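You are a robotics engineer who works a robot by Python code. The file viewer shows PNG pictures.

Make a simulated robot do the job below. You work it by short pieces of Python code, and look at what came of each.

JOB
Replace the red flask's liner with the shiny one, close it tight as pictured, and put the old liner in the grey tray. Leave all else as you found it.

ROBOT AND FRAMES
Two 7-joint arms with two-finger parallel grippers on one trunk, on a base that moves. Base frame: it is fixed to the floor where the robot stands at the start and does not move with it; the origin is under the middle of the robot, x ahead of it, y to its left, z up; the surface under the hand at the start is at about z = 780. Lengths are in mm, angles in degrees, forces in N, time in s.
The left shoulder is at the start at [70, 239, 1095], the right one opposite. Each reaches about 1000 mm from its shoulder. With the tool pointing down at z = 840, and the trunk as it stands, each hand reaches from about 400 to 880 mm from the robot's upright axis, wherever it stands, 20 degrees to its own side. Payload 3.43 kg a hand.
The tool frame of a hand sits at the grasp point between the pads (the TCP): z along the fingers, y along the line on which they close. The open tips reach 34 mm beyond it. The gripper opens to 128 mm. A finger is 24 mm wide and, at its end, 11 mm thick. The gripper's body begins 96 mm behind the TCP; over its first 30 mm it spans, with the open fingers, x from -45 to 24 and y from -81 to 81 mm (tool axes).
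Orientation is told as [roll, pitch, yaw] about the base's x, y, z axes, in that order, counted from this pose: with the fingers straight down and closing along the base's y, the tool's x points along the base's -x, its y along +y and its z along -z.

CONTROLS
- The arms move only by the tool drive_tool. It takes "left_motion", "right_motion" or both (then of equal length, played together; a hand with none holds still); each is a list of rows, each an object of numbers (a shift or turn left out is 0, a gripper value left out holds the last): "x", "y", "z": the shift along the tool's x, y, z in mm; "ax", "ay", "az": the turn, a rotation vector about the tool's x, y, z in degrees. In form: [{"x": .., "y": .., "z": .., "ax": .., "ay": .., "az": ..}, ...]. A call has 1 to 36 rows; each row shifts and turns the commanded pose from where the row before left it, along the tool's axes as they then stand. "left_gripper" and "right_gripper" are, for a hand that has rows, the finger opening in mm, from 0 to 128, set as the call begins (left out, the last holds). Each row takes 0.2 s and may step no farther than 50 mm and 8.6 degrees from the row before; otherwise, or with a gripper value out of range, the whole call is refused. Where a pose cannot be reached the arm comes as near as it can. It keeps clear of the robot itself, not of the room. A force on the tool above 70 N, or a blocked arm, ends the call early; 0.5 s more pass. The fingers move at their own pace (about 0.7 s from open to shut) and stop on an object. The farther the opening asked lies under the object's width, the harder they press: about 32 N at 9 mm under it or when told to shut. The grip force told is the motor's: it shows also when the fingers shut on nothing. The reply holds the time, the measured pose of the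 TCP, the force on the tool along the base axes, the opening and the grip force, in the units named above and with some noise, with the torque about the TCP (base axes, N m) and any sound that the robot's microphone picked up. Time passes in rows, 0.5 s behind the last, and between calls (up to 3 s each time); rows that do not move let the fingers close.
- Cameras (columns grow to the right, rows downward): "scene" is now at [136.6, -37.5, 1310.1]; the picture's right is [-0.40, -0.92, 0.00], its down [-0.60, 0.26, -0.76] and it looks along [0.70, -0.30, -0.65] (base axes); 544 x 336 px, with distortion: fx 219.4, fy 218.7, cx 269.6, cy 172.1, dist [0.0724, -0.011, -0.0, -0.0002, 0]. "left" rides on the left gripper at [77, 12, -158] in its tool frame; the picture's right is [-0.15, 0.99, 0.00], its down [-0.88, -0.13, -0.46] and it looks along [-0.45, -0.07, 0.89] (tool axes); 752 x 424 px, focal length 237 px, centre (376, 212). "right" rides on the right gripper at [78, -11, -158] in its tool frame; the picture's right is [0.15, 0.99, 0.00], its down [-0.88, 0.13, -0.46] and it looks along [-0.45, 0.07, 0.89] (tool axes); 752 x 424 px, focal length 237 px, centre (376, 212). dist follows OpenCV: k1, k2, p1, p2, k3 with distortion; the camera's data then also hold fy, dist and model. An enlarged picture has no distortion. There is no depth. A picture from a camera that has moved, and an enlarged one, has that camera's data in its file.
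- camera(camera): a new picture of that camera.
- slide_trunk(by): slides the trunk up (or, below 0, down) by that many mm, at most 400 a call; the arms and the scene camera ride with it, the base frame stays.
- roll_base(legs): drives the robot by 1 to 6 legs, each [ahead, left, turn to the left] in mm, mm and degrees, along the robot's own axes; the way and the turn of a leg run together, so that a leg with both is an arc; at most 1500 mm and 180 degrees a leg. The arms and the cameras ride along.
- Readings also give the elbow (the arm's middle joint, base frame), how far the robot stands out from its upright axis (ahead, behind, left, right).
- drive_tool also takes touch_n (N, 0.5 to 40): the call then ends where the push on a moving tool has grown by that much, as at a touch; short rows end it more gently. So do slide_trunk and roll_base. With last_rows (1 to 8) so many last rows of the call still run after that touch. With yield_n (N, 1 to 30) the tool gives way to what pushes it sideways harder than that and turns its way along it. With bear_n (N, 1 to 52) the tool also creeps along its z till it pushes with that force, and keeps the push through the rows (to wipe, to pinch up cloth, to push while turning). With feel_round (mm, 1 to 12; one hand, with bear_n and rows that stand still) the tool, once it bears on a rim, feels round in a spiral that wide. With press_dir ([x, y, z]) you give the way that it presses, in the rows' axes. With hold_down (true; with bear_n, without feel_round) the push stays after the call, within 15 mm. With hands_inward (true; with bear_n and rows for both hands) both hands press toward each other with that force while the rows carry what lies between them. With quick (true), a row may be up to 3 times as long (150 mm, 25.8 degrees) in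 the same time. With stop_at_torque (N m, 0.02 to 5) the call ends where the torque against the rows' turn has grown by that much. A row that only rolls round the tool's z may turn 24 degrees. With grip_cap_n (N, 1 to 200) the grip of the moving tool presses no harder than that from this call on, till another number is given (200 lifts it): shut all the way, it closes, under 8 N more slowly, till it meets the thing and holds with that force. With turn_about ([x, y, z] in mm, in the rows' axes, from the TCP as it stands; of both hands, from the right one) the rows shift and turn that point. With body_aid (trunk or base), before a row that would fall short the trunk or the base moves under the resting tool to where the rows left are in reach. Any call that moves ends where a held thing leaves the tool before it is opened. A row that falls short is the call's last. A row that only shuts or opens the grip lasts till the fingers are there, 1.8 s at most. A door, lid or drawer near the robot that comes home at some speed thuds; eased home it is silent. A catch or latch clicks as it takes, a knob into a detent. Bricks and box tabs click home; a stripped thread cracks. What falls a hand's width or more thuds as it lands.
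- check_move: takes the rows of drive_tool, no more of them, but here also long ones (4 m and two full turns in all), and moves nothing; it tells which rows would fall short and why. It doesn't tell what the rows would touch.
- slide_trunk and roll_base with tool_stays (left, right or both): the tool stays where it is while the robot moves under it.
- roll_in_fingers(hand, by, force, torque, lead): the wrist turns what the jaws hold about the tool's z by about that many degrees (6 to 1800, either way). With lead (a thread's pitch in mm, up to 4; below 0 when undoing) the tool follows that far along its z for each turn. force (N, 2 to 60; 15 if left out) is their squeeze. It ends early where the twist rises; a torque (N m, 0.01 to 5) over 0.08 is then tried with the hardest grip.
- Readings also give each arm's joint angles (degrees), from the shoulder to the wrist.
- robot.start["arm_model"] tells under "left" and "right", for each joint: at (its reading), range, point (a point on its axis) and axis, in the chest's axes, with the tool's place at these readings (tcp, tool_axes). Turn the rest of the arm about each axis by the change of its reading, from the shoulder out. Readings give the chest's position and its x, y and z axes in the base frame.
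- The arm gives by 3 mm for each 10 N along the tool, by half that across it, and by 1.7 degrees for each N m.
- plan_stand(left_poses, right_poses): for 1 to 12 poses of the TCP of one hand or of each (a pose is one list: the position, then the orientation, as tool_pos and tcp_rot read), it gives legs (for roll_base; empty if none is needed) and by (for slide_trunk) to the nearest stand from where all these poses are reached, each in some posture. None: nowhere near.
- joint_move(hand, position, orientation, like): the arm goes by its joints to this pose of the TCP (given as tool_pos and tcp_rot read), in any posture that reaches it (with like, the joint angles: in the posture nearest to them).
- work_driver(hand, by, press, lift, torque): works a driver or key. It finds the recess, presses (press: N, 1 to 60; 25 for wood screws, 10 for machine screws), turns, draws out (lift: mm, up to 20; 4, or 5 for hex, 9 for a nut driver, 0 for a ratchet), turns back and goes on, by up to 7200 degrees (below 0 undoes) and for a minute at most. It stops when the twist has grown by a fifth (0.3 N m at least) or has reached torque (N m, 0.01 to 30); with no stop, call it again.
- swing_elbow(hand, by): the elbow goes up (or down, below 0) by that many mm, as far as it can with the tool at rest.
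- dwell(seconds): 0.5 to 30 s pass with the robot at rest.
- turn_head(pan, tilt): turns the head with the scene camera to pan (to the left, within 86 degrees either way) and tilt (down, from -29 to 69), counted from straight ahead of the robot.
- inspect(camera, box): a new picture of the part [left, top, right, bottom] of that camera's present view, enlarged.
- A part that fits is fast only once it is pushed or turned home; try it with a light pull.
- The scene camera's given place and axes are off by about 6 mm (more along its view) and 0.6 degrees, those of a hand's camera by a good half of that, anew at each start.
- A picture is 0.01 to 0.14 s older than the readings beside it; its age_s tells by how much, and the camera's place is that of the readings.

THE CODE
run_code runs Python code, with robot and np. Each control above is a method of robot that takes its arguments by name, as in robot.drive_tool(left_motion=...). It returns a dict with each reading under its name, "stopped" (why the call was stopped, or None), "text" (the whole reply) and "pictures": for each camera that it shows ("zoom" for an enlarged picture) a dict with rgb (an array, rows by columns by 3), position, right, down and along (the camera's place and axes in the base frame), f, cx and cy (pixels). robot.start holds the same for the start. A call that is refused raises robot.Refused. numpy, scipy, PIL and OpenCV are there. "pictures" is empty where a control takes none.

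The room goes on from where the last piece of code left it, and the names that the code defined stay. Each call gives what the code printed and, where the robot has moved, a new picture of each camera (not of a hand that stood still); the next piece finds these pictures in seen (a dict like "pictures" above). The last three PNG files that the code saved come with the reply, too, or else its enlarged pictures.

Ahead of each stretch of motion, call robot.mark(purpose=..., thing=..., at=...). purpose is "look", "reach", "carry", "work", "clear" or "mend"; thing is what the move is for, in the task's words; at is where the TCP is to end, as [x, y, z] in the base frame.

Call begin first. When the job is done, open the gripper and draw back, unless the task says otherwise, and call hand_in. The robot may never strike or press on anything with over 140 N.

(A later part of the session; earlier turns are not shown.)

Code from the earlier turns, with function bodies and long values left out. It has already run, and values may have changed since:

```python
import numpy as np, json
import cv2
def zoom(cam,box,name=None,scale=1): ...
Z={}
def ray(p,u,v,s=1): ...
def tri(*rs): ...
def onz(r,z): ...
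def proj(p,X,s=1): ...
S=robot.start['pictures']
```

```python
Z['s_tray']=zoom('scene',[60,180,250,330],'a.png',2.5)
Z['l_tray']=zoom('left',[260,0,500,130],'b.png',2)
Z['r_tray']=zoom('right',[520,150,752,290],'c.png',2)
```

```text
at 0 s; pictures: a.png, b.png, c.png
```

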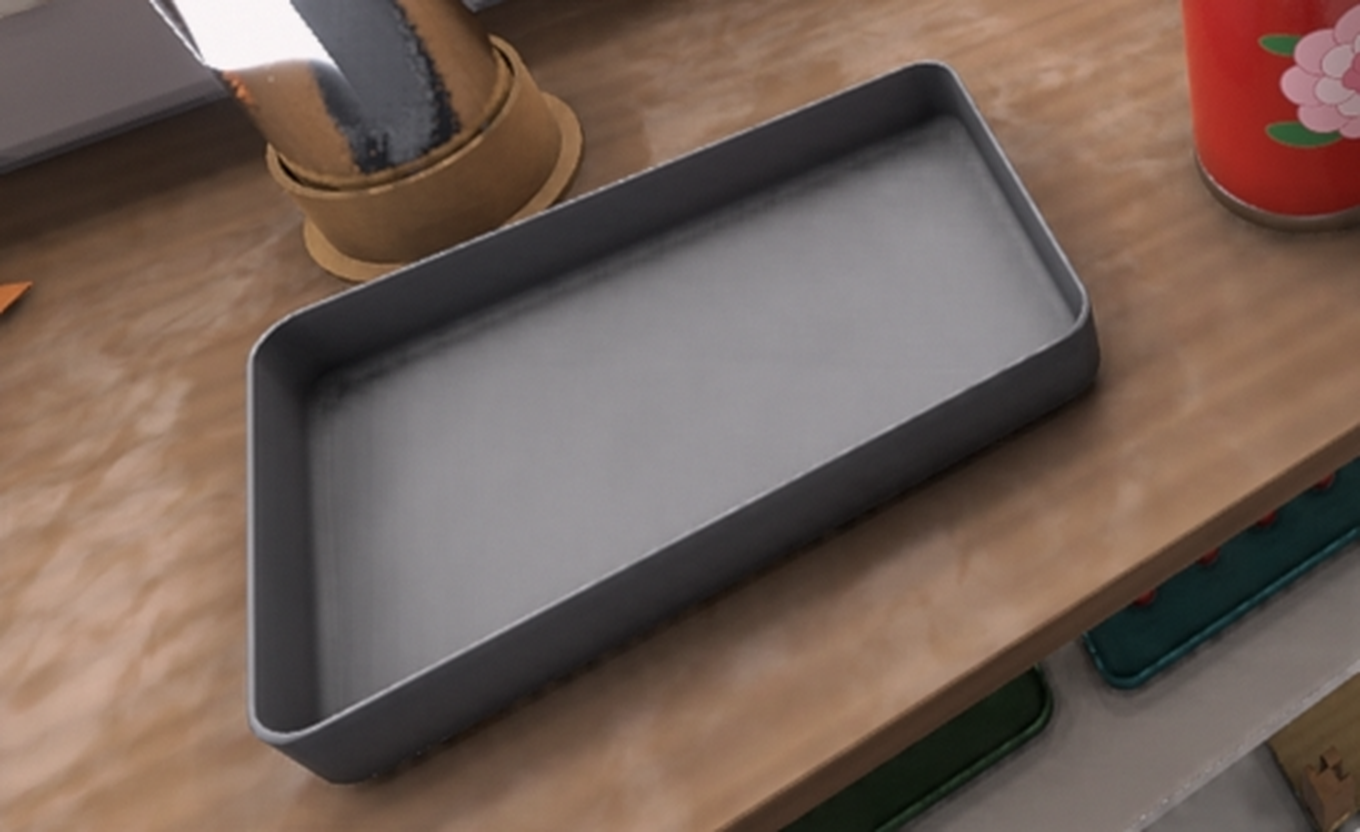

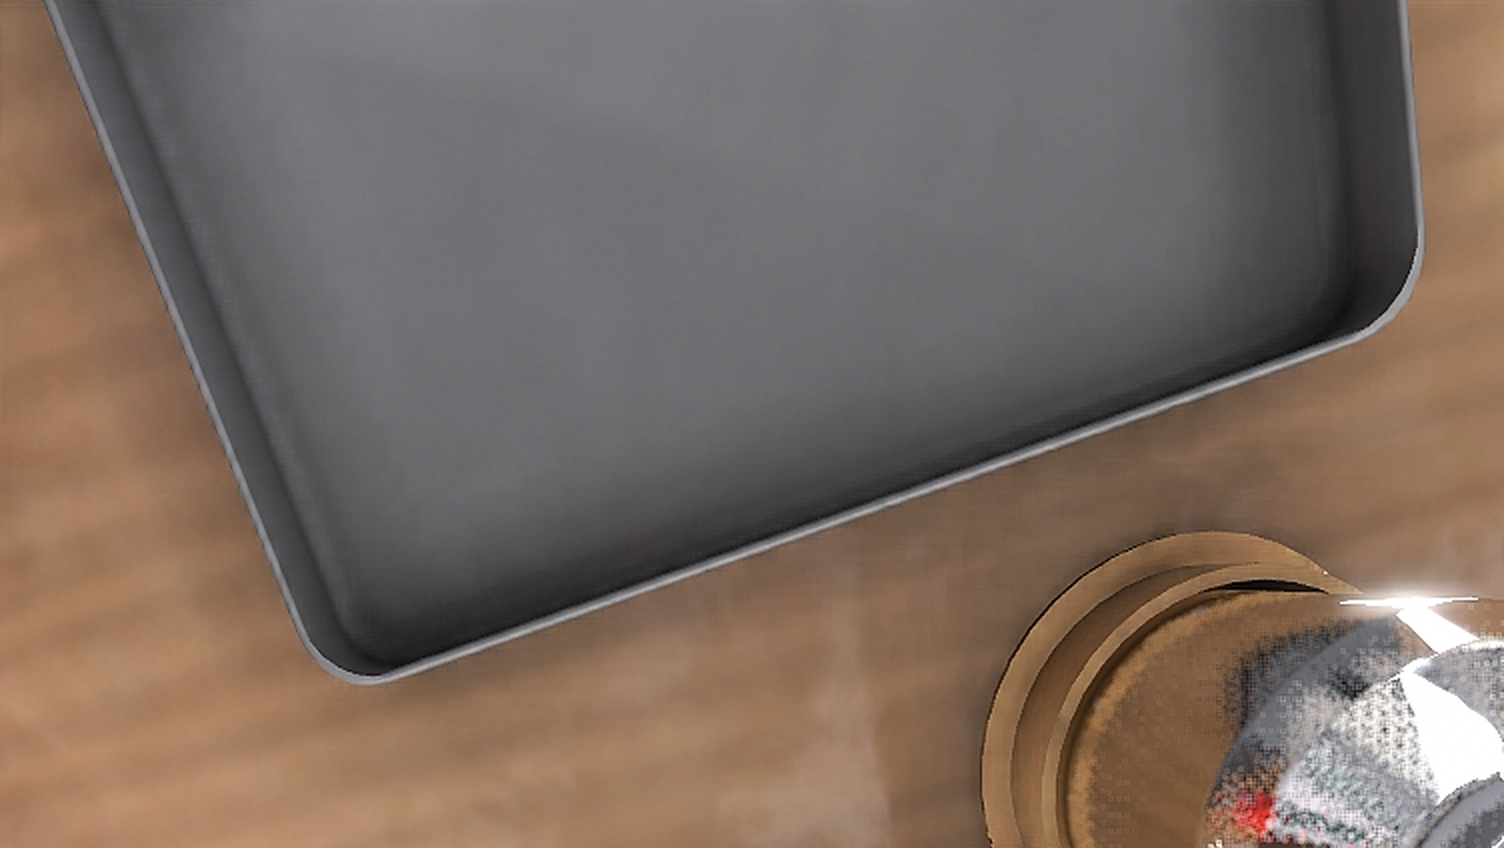

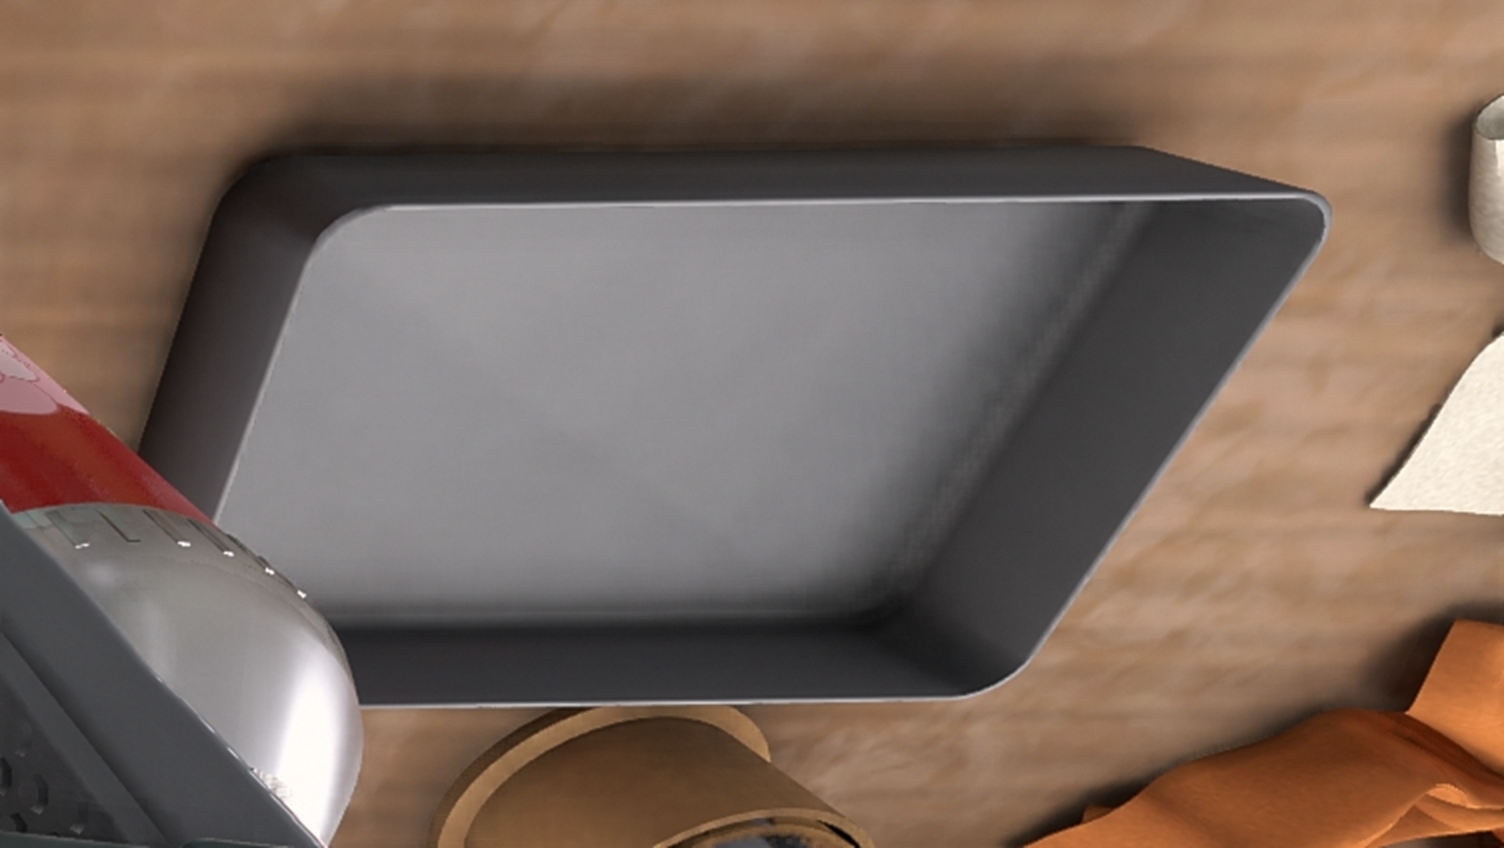

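```python
Z['s_rh']=zoom('scene',[320,50,470,165],'a.png',2.5)
Z['s_lh']=zoom('scene',[20,0,190,125],'b.png',2.5)
Z['r_card']=zoom('right',[230,150,470,290],'c.png',2)
```

```text
at 0 s; pictures: a.png, b.png, c.png
```

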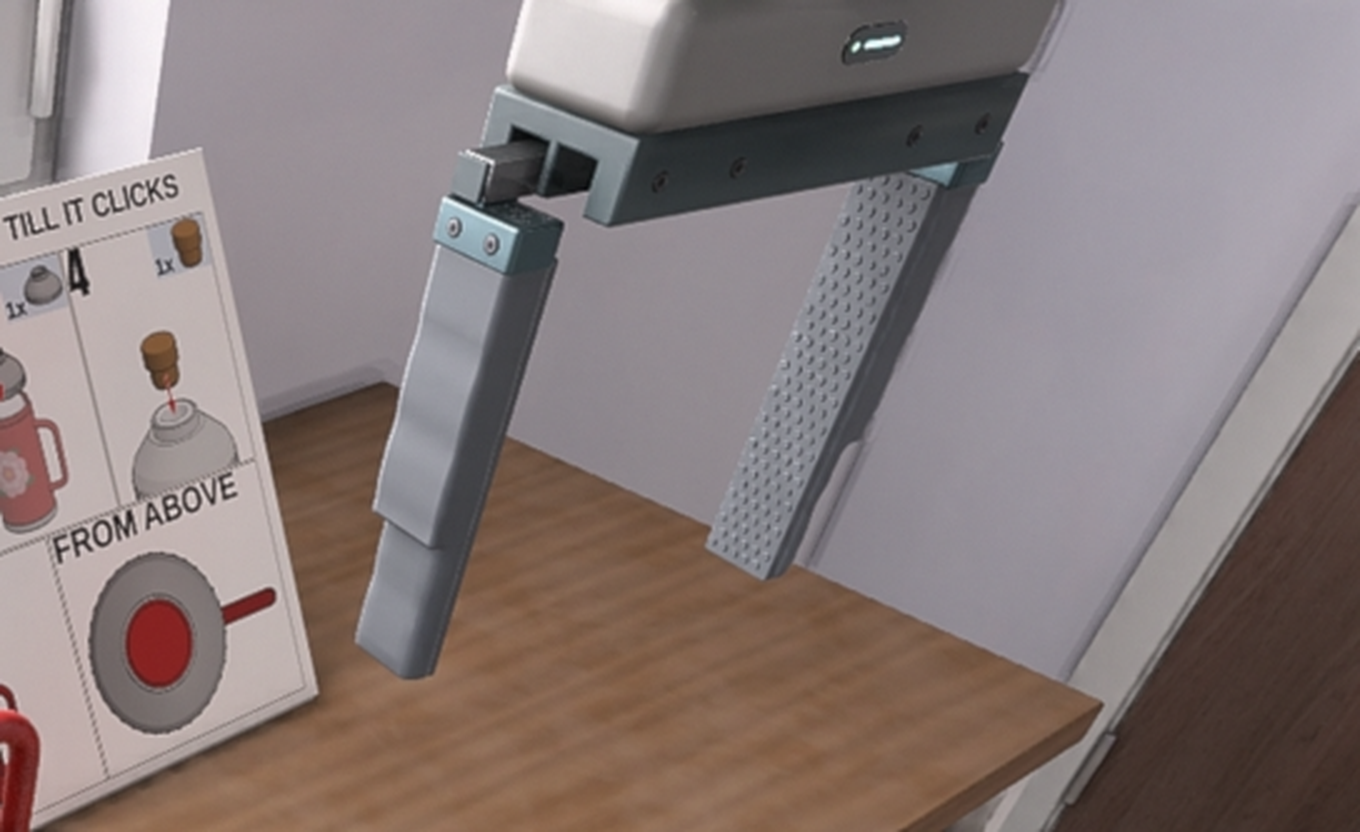

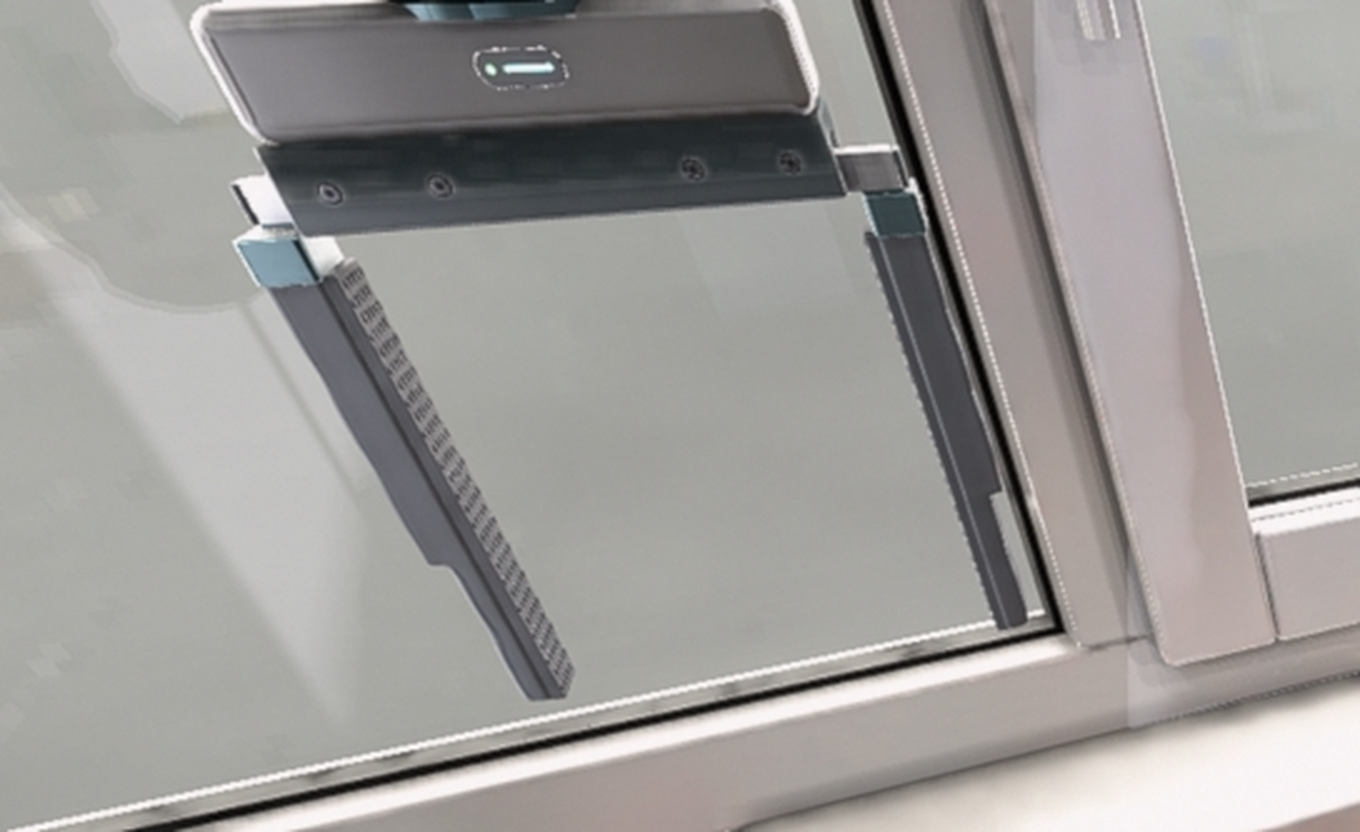

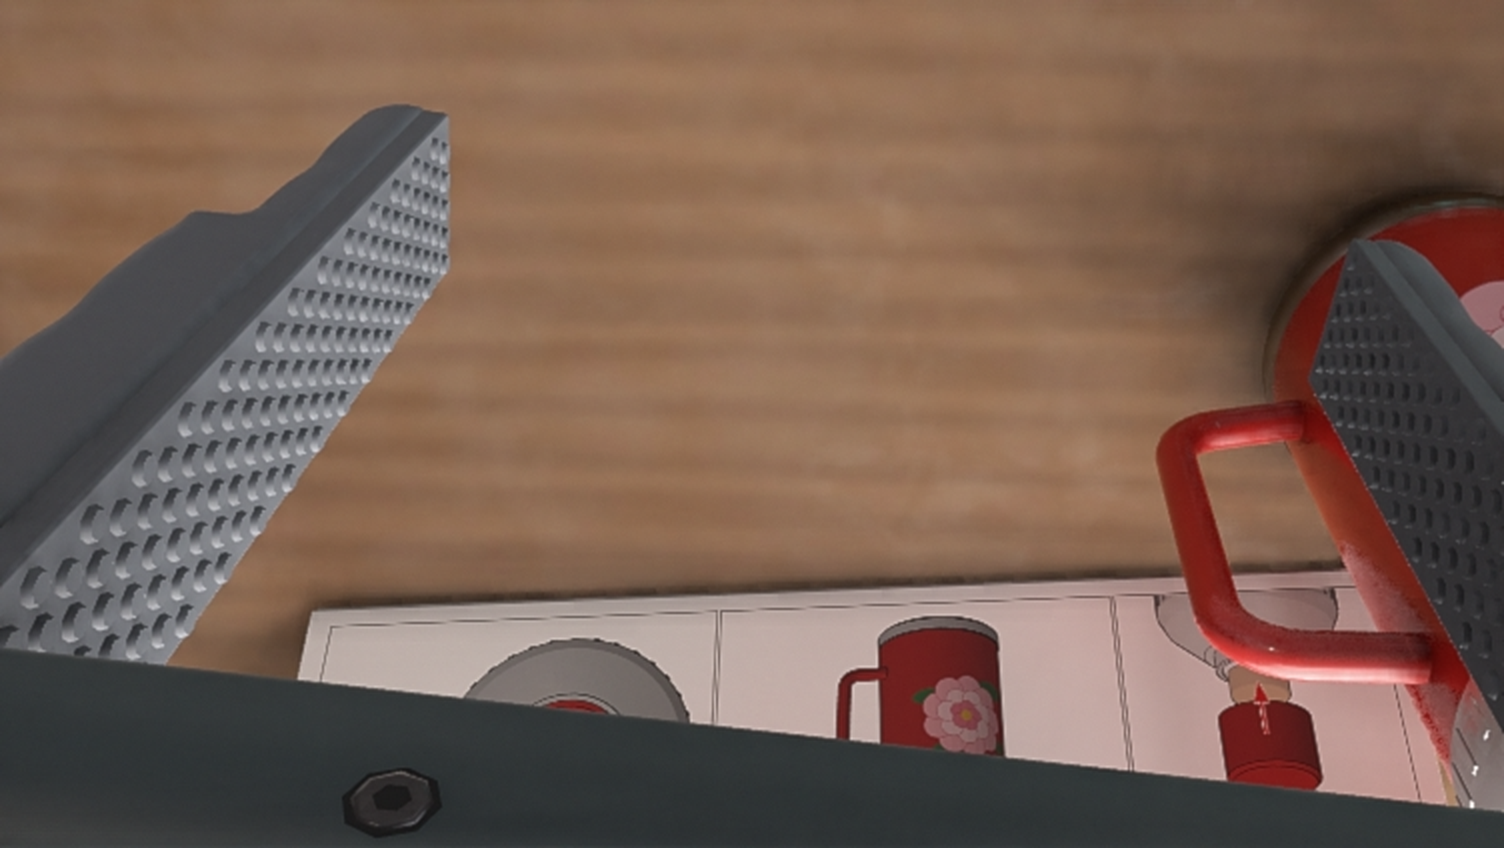

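```python
from scipy.optimize import least_squares
from scipy.spatial.transform import Rotation as Rot
R0=np.diag([-1.,1,-1])
def rpy2R(rpy): return Rot.from_euler('xyz',rpy,degrees=True).as_matrix()@R0
def R2rpy(R): return Rot.from_matrix(R@R0.T).as_euler('xyz',degrees=True)
CN={'s':'scene','l':'left','r':'right'}
SC={k:(2.5 if k[0]=='s' else 2) for k in Z}
def corr(p,c):
    R=np.stack([p['right'],p['down'],p['along']],1).astype(float)
    U,_,Vt=np.linalg.svd(R);R=U@Vt
    q=dict(p);q['position']=np.array(p['position'])+R@np.array(c[:3])
    R2=R@Rot.from_rotvec(np.radians(c[3:6])).as_matrix()
    q['right'],q['down'],q['along']=R2.T
    return q
OBS=[]  # (kind,pic,(u,v),spec)
def circ(pic,ax,name,pts): OBS.extend(('c',pic,q,(ax,name)) for q in pts)
def sil(pic,ax,name,pts): OBS.extend(('s',pic,q,(ax,name)) for q in pts)
def pt(name,**kw): OBS.extend(('p',k,q,name) for k,q in kw.items())
def known(pic,q,X): OBS.append(('k',pic,q,np.array(X,float)))
def edge(pic,name,pts): OBS.extend(('e',pic,q,name) for q in pts)
def tool2base(rd,h,x): return np.array(rd[h+'_tool_pos'])+rpy2R(rd[h+'_tcp_rot'])@np.array(x,float)
st=robot.start
for pic,q,h,x in [('r_card',(447,114),'right',(12,-64,34)),('r_card',(450,270),'right',(-12,-64,34)),('r_card',(1354,240),'right',(12,64,34)),('r_card',(1310,378),'right',(-12,64,34)),
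  ('s_rh',(706,547),'right',(-12,-64,34)),('s_rh',(765,580),'right',(12,-64,34)),('s_rh',(433,674),'right',(12,64,34)),
  ('s_lh',(566,697),'left',(12,64,34)),('s_lh',(575,668),'left',(-12,64,34)),('s_lh',(998,628),'left',(12,-64,34)),('l_liner',(544,682),'left',(12,64,34))]:
    X=tool2base(st,h,x); print(pic,q,proj(Z[pic],X,SC[pic]).round(0)); known(pic,q,X)
circ('l_flask','F','red0',[(1416,430),(1400,335),(1350,245),(1400,520)])
circ('l_flask','F','band0',[(972,410),(960,310),(920,200),(850,100),(770,5),(960,495),(920,570),(860,608)])
circ('l_flask','F','cap0',[(533,320),(515,220),(460,130),(380,55),(520,390),(470,435)])
circ('l_flask','F','cap1',[(205,305),(190,205),(140,100),(65,0),(190,380),(140,422)])
circ('l_flask','F','cap2',[(150,295),(130,190),(80,100),(10,20),(130,365),(70,395)])
sil('l_flask','F','red0',[(900,609),(1100,597),(1280,585),(880,10),(1180,133)])
sil('l_flask','F','cap0',[(150,428),(400,441)])
circ('s_flask','F','cap2',[(553,100),(724,92),(640,59),(640,138)])
circ('s_flask','F','cap1',[(640,152)])
circ('s_flask','F','cap0',[(640,267),(600,262),(690,261)])
circ('s_flask','F','band0',[(640,442),(560,430),(500,395),(720,432),(780,400)])
circ('s_flask','F','red0',[(645,779),(560,761),(520,722),(730,759),(770,720)])
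sil('s_flask','F','cap0',[(551,130),(555,210),(729,130),(728,210)])
sil('s_flask','F','red0',[(488,430),(508,660),(801,430),(782,660)])
circ('r_flask','F','red0',[(540,95),(450,117),(385,168),(340,245),(620,105)])
circ('r_flask','F','band0',[(795,422),(870,412),(950,417),(1005,435)])
sil('r_flask','F','red0',[(700,163),(950,382),(380,403),(490,625)])
pt('flower',s_flask=(730,597),r_flask=(689,229))
pt('cloth',s_liner=(280,731),l_liner=(1184,314),r_liner=(1028,210))
pt('cardR',s_rh=(317,692),r_card=(313,611))
circ('l_liner','N','lip',[(1122,495),(1020,397),(837,575),(950,677),(880,458),(1070,620)])
circ('l_liner','N','bore',[(1088,505),(1015,429),(869,570),(940,641)])
circ('s_liner','N','lip',[(368,135),(490,75),(440,87)])
circ('s_liner','N','bore',[(389,132),(511,95),(440,137),(455,88)])
circ('r_liner','N','lip',[(1479,712),(1365,776),(1440,755)])
circ('r_liner','N','bore',[(1335,755),(1457,717),(1380,768),(1395,716)])
sil('s_liner','N','lip',[(395,175),(548,115)])
sil('r_liner','N','lip',[(1270,727),(1420,660)])
sil('s_liner','N','body',[(440,393),(550,527),(750,273),(810,366)])
sil('r_liner','N','body',[(770,376),(950,549),(1100,312),(1250,428)])
sil('l_liner','N','body',[(650,172),(520,598)])
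circ('l_liner','S','foot',[(305,380),(330,270),(420,155),(560,104),(660,127),(340,510),(420,575)])
circ('s_liner','S','foot',[(961,550),(940,615),(617,670),(650,717),(700,728)])
circ('r_liner','S','foot',[(569,190),(600,115),(660,72),(862,100),(600,243)])
edge('s_tray','back',[(320,302),(600,190),(890,70)]);edge('s_tray','left',[(251,400),(251,690)]);edge('s_tray','front',[(330,719),(700,528),(1040,350)]);edge('s_tray','right',[(965,92),(1075,277)])
edge('l_tray','back',[(420,670),(900,497),(1330,343)]);edge('l_tray','right',[(55,10),(290,615)]);edge('l_tray','left',[(1404,10),(1420,220)])
edge('r_tray','front',[(420,206),(1270,196)]);edge('r_tray','back',[(400,707),(930,698)]);edge('r_tray','right',[(300,275),(225,505)]);edge('r_tray','left',[(1310,260),(1050,635)])
P0=dict(scene=[0]*6,left=[0]*6,right=[0]*6,F=[545,-225],N=[708,215],S=[708,215],red0=[790,55],band0=[990,58],cap0=[1050,27],cap1=[1100,27],cap2=[1103,24],
  lip=[1028,22],bore=[1028,17],body=[0,45],foot=[784,60],flower=[490,-229,896],cloth=[722,396,780],cardR=[722,-624,783],tray=[520,90,10,85,165,825])
PRI=dict(scene=([0]*6,[4,4,7,.5,.5,.5]),left=([0]*6,[2.5,2.5,3.5,.3,.3,.3]),right=([0]*6,[2.5,2.5,3.5,.3,.3,.3]),body=([0,45],[1,100]),foot=([783,60],[3,100]))
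def solve(P0,verbose=True):
    keys=list(P0);ix={};n=0
    for k in keys: ix[k]=slice(n,n+len(P0[k]));n+=len(P0[k])
    def res(x):
        P={k:x[ix[k]] for k in keys};out=[]
        C={k:corr(Z[k],P[CN[k[0]]]) for k in {o[1] for o in OBS}}
        for kind,pic,q,sp in OBS:
            o,d=ray(C[pic],q[0],q[1],SC[pic])
            if kind in 'pk':
                X=P[sp] if kind=='p' else sp
                out+=list(np.cross(X-o,d)/(0.8 if kind=='p' else 1.0))
            elif kind=='c':
                z,r=P[sp[1]];X=o+d*(z-o[2])/d[2];e=X[:2]-P[sp[0]];nn=np.linalg.norm(e)
                t=np.array([-e[1],e[0],0])/nn;m=np.cross(t,d);m/=np.linalg.norm(m)
                out.append((nn-r)*abs(m[:2]@e/nn)/0.5)
            elif kind=='s':
                m=np.array([-d[1],d[0]]);m/=np.linalg.norm(m)
                out.append((abs((P[sp[0]]-o[:2])@m)-P[sp[1]][1])/0.5)
            elif kind=='e':
                cx,cy,a,hw,hl,z=P['tray'];X=o+d*(z-o[2])/d[2];a=np.radians(a)
                u=(X[0]-cx)*np.cos(a)+(X[1]-cy)*np.sin(a);v=-(X[0]-cx)*np.sin(a)+(X[1]-cy)*np.cos(a)
                out.append({'back':u-hw,'front':u+hw,'left':v-hl,'right':v+hl}[sp]/0.8)
        for k,(m,s) in PRI.items():
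            if k in P: out+=list((P[k]-np.array(m))/np.array(s))
        return np.array(out)
    x0=np.concatenate([np.array(P0[k],float) for k in keys])
    s=least_squares(res,x0,loss='soft_l1',f_scale=2)
    sd=np.sqrt(np.diag(np.linalg.pinv(s.jac.T@s.jac)))
    P={k:s.x[ix[k]] for k in keys}
    if verbose:
        print('rms',np.sqrt(np.mean(s.fun**2)).round(2),'max',np.abs(s.fun).max().round(1))
        for k in keys: print(k,P[k].round(2),'+-',sd[ix[k]].round(1))
    return P
P=solve(P0)
```

```text
r_card (447, 114) [[452. 104.]]
r_card (450, 270) [[452. 263.]]
r_card (1354, 240) [[1348.  231.]]
r_card (1310, 378) [[1303.  377.]]
s_rh (706, 547) [[714. 569.]]
s_rh (765, 580) [[776. 605.]]
s_rh (433, 674) [[449. 697.]]
s_lh (566, 697) [[557. 703.]]
s_lh (575, 668) [[568. 673.]]
s_lh (998, 628) [[990. 638.]]
l_liner (544, 682) [[545. 706.]]
rms 1.1 max 6.6
scene [ 3.78  3.41 -5.28 -0.34 -0.26  0.25] +- [1.3 1.2 0.8 0.1 0.1 0.1]
left [-2.54  4.93 -4.77  0.25  0.32  0.16] +- [1.  0.8 0.8 0.1 0.1 0.1]
right [-1.63 -0.91  0.07 -0.04  0.46  0.15] +- [0.7 0.6 1.1 0.1 0.1 0.1]
F [ 546.53 -216.58] +- [0.6 0.5]
N [709.2  214.92] +- [1.2 0.8]
S [708.35 215.08] +- [1.2 1. ]
red0 [793.08  59.86] +- [1.1 0.2]
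band0 [979.31  61.13] +- [0.9 0.5]
cap0 [1028.64   29.95] +- [0.7 0.2]
cap1 [1072.5    31.38] +- [1.  0.8]
cap2 [1075.36   27.62] +- [0.7 0.3]
lip [1032.95   22.06] +- [0.9 0.2]
bore [1033.11   16.68] +- [0.9 0.2]
body [-0.   50.12] +- [1.  0.3]
foot [781.96  66.52] +- [1.3 0.3]
flower [ 487.51 -227.01  892.64] +- [1.  0.8 1.4]
cloth [722.66 404.94 777.49] +- [1.7 2.  1.9]
cardR [ 716.61 -615.59  784.21] +- [2.9 2.3 3.2]
tray [525.58  94.65   9.22  98.73 158.97 827.57] +- [0.9 0.8 0.1 0.3 0.4 1.1]
at 0 s; pictures: none, as the robot has not moved
```

```python
def snap(key,cam,box,name=None):
    s=2.5 if cam=='scene' else 2
    Z[key]=zoom(cam,box,name,s);SC[key]=s
    return Z[key]
snap('l_fing','left',[260,130,500,240],'a.png')
for x in [(12,64,34),(-12,64,34),(12,-64,34),(-12,-64,34)]:
    print(x,proj(Z['l_fing'],tool2base(st,'left',x),2).round(0))
snap('s_top','scene',[240,110,310,180],'b.png')
snap('s_bot','scene',[240,160,310,225],'c.png')
```

```text
(12, 64, 34) [[1196.  329.]]
(-12, 64, 34) [[1196.  494.]]
(12, -64, 34) [[259. 459.]]
(-12, -64, 34) [[306. 612.]]
at 0 s; pictures: a.png, b.png, c.png
```

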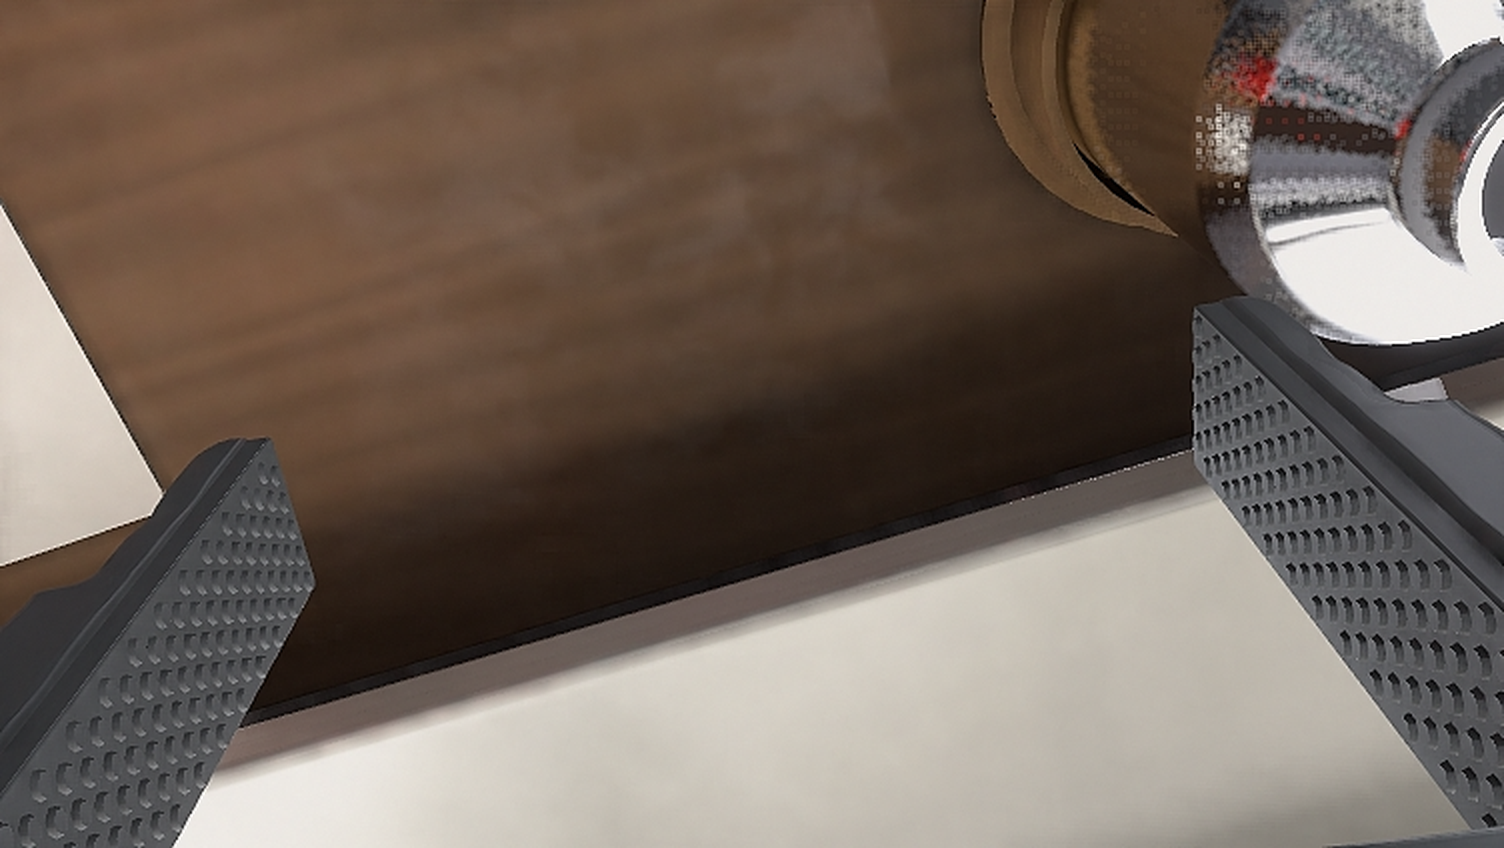

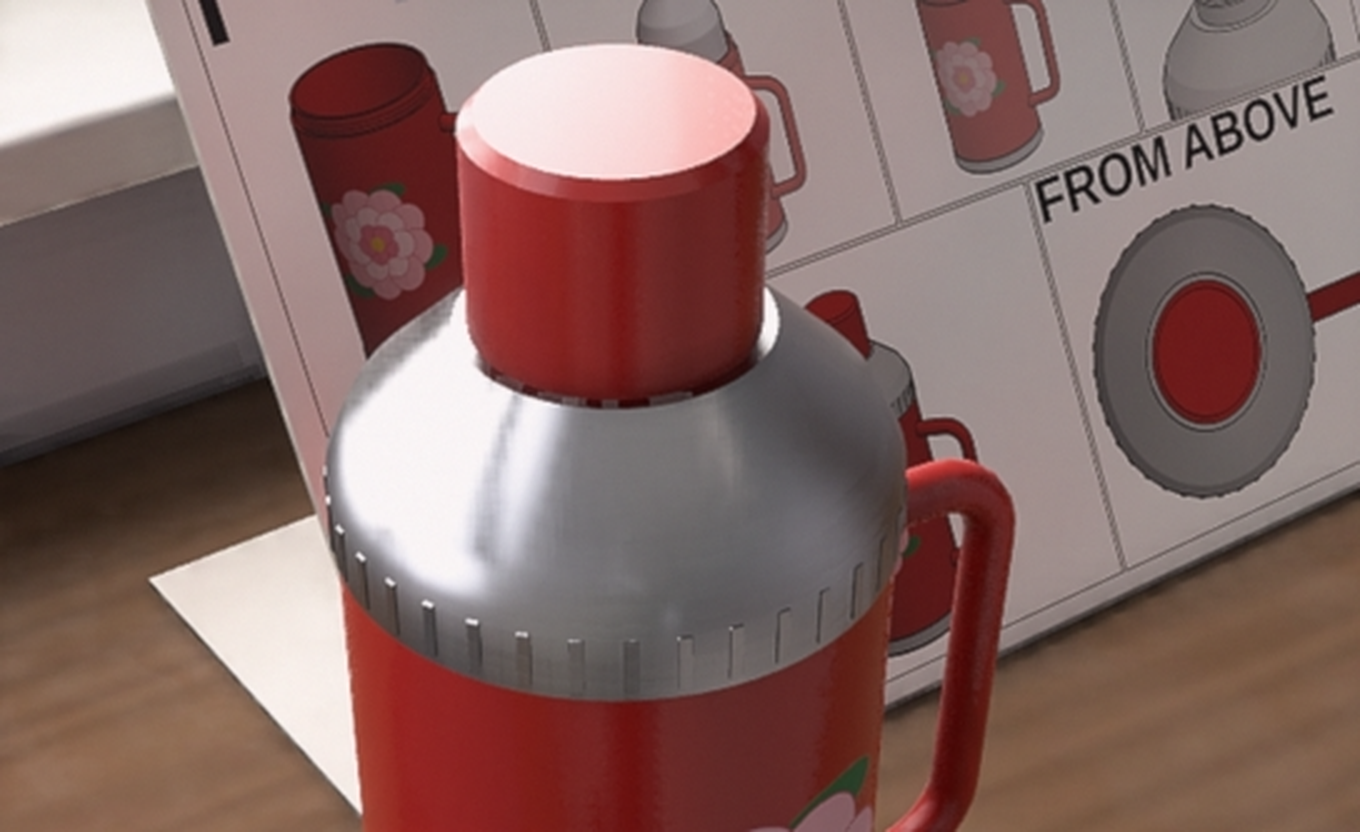

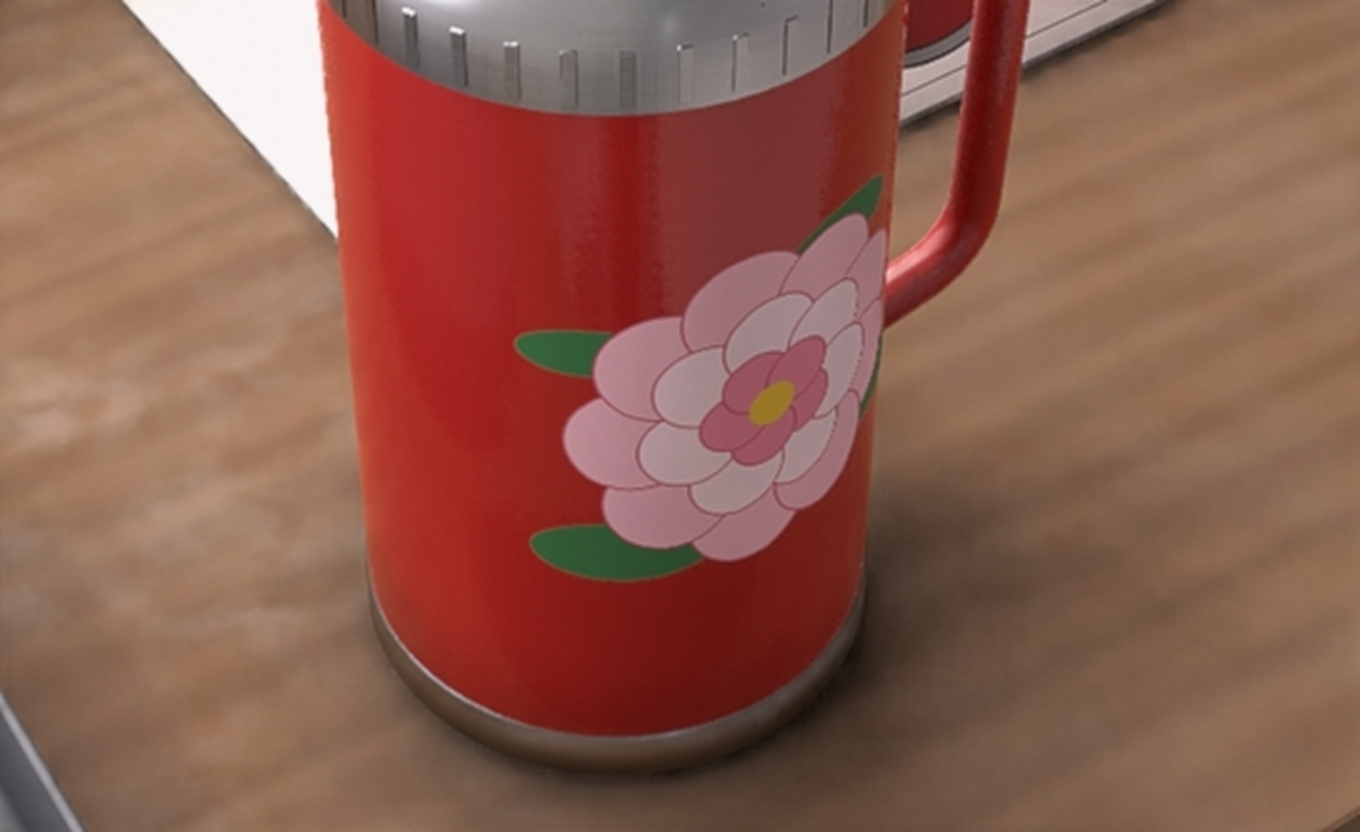

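```python
for q,x in [((1194,307),(12,64,34)),((1194,466),(-12,64,34)),((271,438),(12,-64,34)),((316,585),(-12,-64,34))]: known('l_fing',q,tool2base(st,'left',x))
circ('s_top','F','cap2',[(461,118),(757,103),(610,44),(610,180),(520,163),(700,163)])
circ('s_top','F','cap1',[(610,201),(520,185),(700,184)])
circ('s_top','F','band0',[(610,701),(500,688),(400,640),(720,690),(830,642)])
sil('s_top','F','cap0',[(458,150),(466,300),(769,150),(765,280)])
sil('s_bot','F','red0',[(323,60),(366,530),(904,60),(866,530)])
circ('s_bot','F','red0',[(620,737),(500,716),(400,642),(740,714),(830,645)])
sil('s_bot','H','hbar',[(973,20),(955,170),(1025,20),(1003,170)])
sil('r_flask','H','hbar',[(213,380),(243,490),(260,380),(290,490)])
P0.update(P);P0['H']=[565,-320];P0['hbar']=[0,6];PRI['hbar']=([0,6],[1,100])
P=solve(P0)
def cr(pic,u,v): return ray(corr(Z[pic],P[CN[pic[0]]]),u,v,SC[pic])
hd=(P['H']-P['F']);print('handle',np.linalg.norm(hd),np.degrees(np.arctan2(hd[1],hd[0])))
def onplane(r,X,n):
    o,d=r;n=np.array(n,float);return (o+d*((np.array(X)-o)@n)/(d@n)).round(1)
nH=[hd[1],-hd[0],0]
for q in [(500,578),(370,570),(365,320),(290,333)]: print('handle pt',onplane(cr('r_flask',*q),[*P['F'],0],nH))
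for k in ('scene','left','right'): Z[k[0]+'_0']=S[k];SC[k[0]+'_0']=1
print('card left front',onz(cr('l_flask',1394,680),783),'back',onz(cr('l_fing',160,510),783),onz(cr('s_top',149,580),783))
print('card top left',tri(cr('s_0',226,97),cr('l_0',208,259)))
print('table back edge',onz(cr('l_fing',600,620),780),onz(cr('l_fing',1150,445),780),onz(cr('s_liner',10,680),780),onz(cr('s_liner',1000,335),780))
n=np.array([np.cos(np.radians(9.7)),np.sin(np.radians(9.7)),0])
for d in (790,810,830,850):
    print(d,'sill',onplane(cr('l_fing',1000,548),n*d,n),onplane(cr('s_liner',1000,140),n*d,n))
```

```text
rms 1.08 max 6.7
scene [ 3.73  3.99 -5.04 -0.28 -0.27  0.25] +- [1.1 1.2 0.7 0.1 0.1 0.1]
left [-1.98  4.93 -4.53  0.26  0.26  0.12] +- [0.7 0.5 0.7 0.1 0.1 0.1]
right [-1.61 -1.05  0.11 -0.07  0.45  0.14] +- [0.7 0.6 1.  0.1 0.1 0.1]
F [ 546.61 -216.7 ] +- [0.5 0.4]
N [709.14 214.91] +- [0.7 0.7]
S [708.3 214.9] +- [0.8 0.9]
red0 [793.25  59.88] +- [0.9 0.2]
band0 [978.89  61.01] +- [0.8 0.4]
cap0 [1028.43   29.93] +- [0.7 0.2]
cap1 [1072.98   31.77] +- [0.8 0.8]
cap2 [1075.08   27.65] +- [0.6 0.2]
lip [1032.95   22.04] +- [0.8 0.2]
bore [1033.09   16.67] +- [0.8 0.2]
body [-0.   50.09] +- [1.  0.2]
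foot [782.11  66.49] +- [1.2 0.3]
flower [ 487.68 -226.97  892.47] +- [1.  0.8 1.3]
cloth [722.46 404.44 777.72] +- [1.3 1.9 1.8]
cardR [ 717.06 -615.7   784.21] +- [2.9 2.2 3.1]
tray [525.65  94.52   9.24  98.74 158.88 827.54] +- [0.6 0.7 0.1 0.3 0.4 1. ]
H [ 563.71 -320.99] +- [0.7 0.5]
hbar [0.   5.87] +- [1.  0.2]
handle 105.68420406529663 -80.68692460711779
handle pt [ 556.2 -275.1  953.1]
handle pt [ 560.9 -304.1  949.4]
handle pt [ 556.2 -275.2  828.1]
handle pt [ 560.2 -299.3  835.4]
card left front [ 639.3 -204.5  783. ] back [ 825.9 -171.5  783. ] [ 823.5 -166.8  783. ]
card top left (array([ 801.4, -181.8, 1038.2]), [2.4, 2.4])
table back edge [898.3 -15.7 780. ] [855.7 201.7 780. ] [796.4 514.6 780. ] [865.8 131.5 780. ]
790 sill [782.1 113.  999.7] [787.8  79.6 935.8]
810 sill [801.5 118.5 960.3] [807.5  83.1 924.6]
830 sill [820.9 123.9 920.9] [827.2  86.7 913.4]
850 sill [840.2 129.3 881.5] [846.9  90.2 902.2]
at 0 s; pictures: none, as the robot has not moved
```

```python
AM=st['arm_model']
def fk(h,q):
    m=AM[h];R=np.eye(3);t=np.zeros(3);pts=[]
    for i in range(7):
        p=np.array(m['point'][i]);a=np.array(m['axis'][i]);a=a/np.linalg.norm(a)
        pts.append(R@p+t)
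        Ri=Rot.from_rotvec(a*np.radians(q[i]-m['at'][i])).as_matrix()
        t=t+R@(p-Ri@p);R=R@Ri
    return R@np.array(m['tcp'])+t,R@np.array(m['tool_axes']).T,pts
def ik(h,p,R,q0,trunk=0):
    c=np.array([3.8,-1.3,1094.3+trunk]);rg=np.array(AM[h]['range']);q0=np.clip(q0,rg[:,0]+2.1,rg[:,1]-2.1)
    def f(q):
        x,Rr,_=fk(h,q)
        return np.r_[x+c-p,3*np.degrees(Rot.from_matrix(Rr@R.T).as_rotvec()),0.01*(q-q0)]
    s=least_squares(f,q0,bounds=(rg[:,0]+2,rg[:,1]-2))
    return s.x,np.linalg.norm(s.fun[:6]),fk(h,s.x)[2][3]+c
def Rdown(yaw): return rpy2R([0,0,yaw])
def Rside(az,dip=0,camup=True):
    a=np.radians(az);d=np.radians(dip)
    z=np.array([np.cos(a)*np.cos(d),np.sin(a)*np.cos(d),-np.sin(d)]);y=np.array([np.sin(a),-np.cos(a),0])*(1 if camup else -1)
    return np.stack([np.cross(y,z),y,z],1)
A=np.radians(9.24);nT=np.array([np.cos(A),np.sin(A),0]);tT=np.array([-np.sin(A),np.cos(A),0])
def ds(d,s,z): return nT*d+tT*s+np.array([0,0,z])
F=np.array([*P['F'],0]);N=np.array([*P['N'],0]);UP=np.array([0,0,1.])
print('tray d,s',np.array([*P['tray'][:2],0])@nT,np.array([*P['tray'][:2],0])@tT,'F',F@nT,F@tT,'N',N@nT,N@tT)
for tr in (0,100,160,220):
    print('trunk',tr)
    for cu in (True,False):
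        q=np.array(st['right_joint angles']);p0=np.array(st['right_tool_pos']);Ra=Rdown(0);Rb=Rside(77,0,cu);pb=F+UP*945-Rb[:,2]*100
        rv=Rot.from_matrix(Rb@Ra.T).as_rotvec()
        for u in np.linspace(0,1,8): q,e,el=ik('right',p0+(pb-p0)*u,Rot.from_rotvec(rv*u).as_matrix()@Ra,q,tr)
        q,e,el=ik('right',F+UP*945-Rb[:,2]*15,Rb,q,tr);print(' R',cu,q.round(0),round(e,1),el.round(0))
    q=np.array(st['left_joint angles'])
    for nm,p,R in [('cap',F+UP*1075,Rdown(0)),('high',F+UP*1275,Rdown(0)),('N',N+UP*1270,Rdown(0)),('corkspot',ds(750,-75,830),Rdown(0)),('shspot',ds(720,-190,815),Rdown(0)),('tray',ds(534,-100,850),Rdown(-80))]:
        q,e,el=ik('left',p,R,q,tr);print(' L',nm,q.round(0),round(e,1),el.round(0))
```

```text
tray d,s 534.0041658367143 8.886105407636173 F 504.71886734088673 -301.65703511444394 N 734.4429193872073 98.25129111341231
trunk 0
 R True [-64. 105.  50. 122. 162. -24.  97.] 69.4 [ 198. -647. 1136.]
 R False [ 16.  36.   4. 110. 118. -71. -53.] 0.0 [ 200. -494.  775.]
 L cap [ 111.  -15.  -85.   61.  -71.   99. -102.] 0.0 [ 446.  100. 1247.]
 L high [ 131.  -21.  -90.   32.  -55.  109. -120.] 17.7 [ 360.   56. 1353.]
 L N [ 130.    7. -129.   26.  -45.  113. -166.] 0.0 [ 412.  267. 1353.]
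 L corkspot [ 104.    2. -132.   55.  -52.   67. -140.] 0.0 [ 491.  229. 1178.]
 L shspot [  99.  -12. -131.   40.  -50.   72. -138.] 0.0 [ 482.  128. 1138.]
 L tray [  92.   15.  -94.  103.  -90.   86. -170.] 7.2 [ 491.  320. 1110.]
trunk 100
 R True [-64. 109.  39. 122. 162. -18.  90.] 97.5 [ 224. -637. 1244.]
 R False [ 10.  31.   4. 102. 116. -75. -67.] 0.0 [ 168. -460.  841.]
 L cap [103. -13. -89.  69. -77.  93. -98.] 0.0 [ 469.  112. 1289.]
 L high [ 119.  -19.  -80.   45.  -69.  109. -110.] 0.0 [ 411.   70. 1392.]
 L N [ 115.   22.  -87.   54.  -78.  113. -144.] 0.0 [ 441.  368. 1368.]
 L corkspot [  81.    6.  -96.   50.  -92.   79. -135.] 0.0 [ 494.  256. 1129.]
 L shspot [  79.  -10.  -96.   32.  -92.   79. -137.] 0.0 [ 477.  130. 1116.]
 L tray [  96.   11. -115.  101.  -90.   66. -170.] 5.2 [ 495.  292. 1224.]
trunk 160
 R True [-64. 113.  33. 121. 162. -14.  87.] 119.2 [ 246. -627. 1312.]
 R False [  8.  30.   1.  95. 117. -75. -76.] 0.0 [ 156. -456.  895.]
 L cap [ 98. -13. -92.  71. -82.  89. -96.] 0.0 [ 477.  114. 1310.]
 L high [ 113.  -16.  -81.   56.  -72.  104. -104.] 0.0 [ 437.   90. 1420.]
 L N [ 109.   25.  -86.   63.  -79.  109. -140.] 0.0 [ 447.  395. 1391.]
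 L corkspot [  76.    4.  -96.   44.  -94.   76. -139.] 0.0 [ 487.  238. 1152.]
 L shspot [  73.  -18.  -95.   13.  -94.   75. -148.] 0.1 [ 449.   73. 1140.]
 L tray [  95.    7. -125.   97.  -90.   56. -170.] 3.9 [ 498.  264. 1275.]
trunk 220
 R True [-64. 117.  27. 121. 162. -10.  86.] 145.1 [ 272. -612. 1383.]
 R False [  8.  32.  -5.  87. 121. -74. -87.] 0.0 [ 152. -462.  957.]
 L cap [ 92. -13. -94.  72. -86.  86. -96.] 0.0 [ 480.  114. 1331.]
 L high [ 108.  -14.  -83.   63.  -75.  100. -100.] 0.0 [ 455.  102. 1444.]
 L N [ 105.   28.  -87.   69.  -81.  104. -137.] 0.0 [ 449.  413. 1417.]
 L corkspot [  72.   -0.  -97.   34.  -95.   71. -144.] 0.0 [ 475.  206. 1177.]
 L shspot [  69.  -19. -100.   10.  -91.   67. -149.] 11.0 [ 436.   70. 1168.]
 L tray [  93.    3. -133.   93.  -90.   47. -170.] 3.5 [ 499.  235. 1313.]
at 0 s; pictures: none, as the robot has not moved
```

```python
print('base front',[onz(cr('r_0',512,92),z) for z in (0,150,300)],[onz(cr('r_0',458,88),z) for z in (150,)])
print('table edge d',[onz(cr('r_0',*q),780)@nT for q in [(57,147),(400,137),(750,127)]])
for sh,tr in ((150,120),(200,120)):
    off=tT*sh
    print('shift',sh,'trunk',tr)
    Rb=Rside(77,0,True)
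    q,e,el=ik('right',F+UP*945-Rb[:,2]*15+off,Rb,np.array([10,31,4,102,116,-75,113.]),tr);print(' R',q.round(0),round(e,1),(el-off).round(0))
    q=np.array(st['left_joint angles'])
    for nm,p,R in [('cap',F+UP*1075,Rdown(0)),('band',F+UP*1010,Rdown(0)),('high',F+UP*1275,Rdown(0)),('N',N+UP*1120,Rdown(0)),('corkspot',ds(750,-75,830),Rdown(0)),('shspot',ds(720,-190,815),Rdown(0)),('tray',ds(534,-100,850),Rdown(100))]:
        q,e,el=ik('left',p+off,R,q,tr);print(' L',nm,q.round(0),round(e,1),(el-off).round(0))
    for az in (-30,-50,-80):
      for dip in (0,20,35):
        R=Rside(az,dip,True)
        q,e,el=ik('left',F+UP*1027-R[:,2]*15+off,R,np.array([70,20,-70,100,-70,50,60.]),tr);print(' Lside',az,dip,q.round(0),round(e,1),(el-off).round(0))
```

```text
base front [array([259.6, 203.1,   0. ]), array([270.7, 125.4, 150. ]), array([281.7,  47.7, 300. ])] [array([ 289.6, -100.1,  150. ])]
table edge d [np.float64(362.6971125830989), np.float64(353.6804102960034), np.float64(344.99146459541936)]
shift 150 trunk 120
 R [  8.  20.  -7. 112. 100. -65. 120.] 0.0 [ 184. -533.  821.]
 L cap [101.   8. -90.  98. -78.  91. -90.] 0.0 [ 514.  120. 1301.]
 L band [ 96.   8. -93.  99. -84.  87. -89.] 0.0 [ 520.  120. 1262.]
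 L high [116.   5. -79.  82. -65. 105. -97.] 0.0 [ 477.   98. 1408.]
 L N [ 103.   44.  -90.   77.  -83.  101. -147.] 0.0 [ 415.  367. 1289.]
 L corkspot [  80.   25.  -96.   67.  -95.   77. -137.] 0.0 [ 489.  244. 1141.]
 L shspot [  79.   14.  -96.   63.  -96.   77. -129.] 0.0 [ 509.  161. 1128.]
 L tray [  70.   35.  -86.  114. -107.   90.   -2.] 0.0 [ 444.  310. 1094.]
 Lside -30 0 [  -9.  -21.  -21.  136. -162.   50.  -35.] 10.9 [ 60. -73. 819.]
 Lside -30 20 [ 129.  -20. -144.  140. -162.   85.  165.] 17.9 [ 420.  -72. 1442.]
 Lside -30 35 [  76.   18.  -85.  138. -154.   95.   81.] 0.0 [ 499.  193. 1115.]
 Lside -50 0 [  16.   17.  -40.  135. -162.   43.   11.] 0.0 [234. 199. 823.]
 Lside -50 20 [  50.   29.  -66.  139. -162.   65.   47.] 0.0 [402. 274. 977.]
 Lside -50 35 [  70.   28.  -76.  136. -144.   72.   56.] 0.0 [ 466.  265. 1088.]
 Lside -80 0 [  66.   42.  -92.  118. -127.   -7.   13.] 0.0 [ 408.  351. 1077.]
 Lside -80 20 [  65.   40.  -77.  123. -107.   28.   -0.] 0.0 [ 416.  340. 1077.]
 Lside -80 35 [  74.   36.  -78.  123. -105.   45.    7.] 0.0 [ 449.  315. 1122.]
shift 200 trunk 120
 R [  8.  16. -11. 115.  93. -63. 123.] 0.0 [ 192. -548.  811.]
 L cap [101.  15. -89. 105. -78.  91. -90.] 0.0 [ 516.  120. 1300.]
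 L band [ 96.  15. -93. 106. -84.  87. -89.] 0.0 [ 522.  120. 1261.]
 L high [116.  12. -79.  89. -64. 105. -96.] 0.0 [ 481.   99. 1408.]
 L N [ 104.   48.  -91.   76.  -83.  101. -152.] 0.0 [ 403.  340. 1287.]
 L corkspot [  80.   31.  -96.   70.  -94.   77. -140.] 0.0 [ 481.  232. 1145.]
 L shspot [  79.   20.  -96.   69.  -96.   77. -130.] 0.0 [ 507.  159. 1131.]
 L tray [  71.   42.  -87.  117. -107.   88.   -5.] 0.0 [ 426.  303. 1107.]
 Lside -30 0 [ -10.  -20.  -17.  142. -162.   55.  -33.] 0.0 [  67. -111.  815.]
 Lside -30 20 [ 126.  -14. -145.  142. -162.   87.  160.] 34.9 [ 451.  -80. 1433.]
 Lside -30 35 [  61.   22.  -68.  142. -154.  101.   64.] 8.7 [ 466.  171. 1027.]
 Lside -50 0 [  17.   28.  -40.  138. -162.   38.   18.] 0.0 [239. 224. 851.]
 Lside -50 20 [  46.   36.  -60.  142. -157.   61.   42.] 2.0 [373. 272. 974.]
 Lside -50 35 [  67.   36.  -73.  140. -142.   70.   52.] 0.0 [ 444.  266. 1083.]
 Lside -80 0 [ 30.  37. -42. 121. -79.  33. -45.] 0.0 [302. 280. 918.]
 Lside -80 20 [ 61.  46. -72. 125. -97.  29. -11.] 0.0 [ 387.  330. 1071.]
 Lside -80 35 [  72.   42.  -75.  126. -100.   45.    1.] 0.0 [ 425.  308. 1117.]
at 0 s; pictures: none, as the robot has not moved
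```

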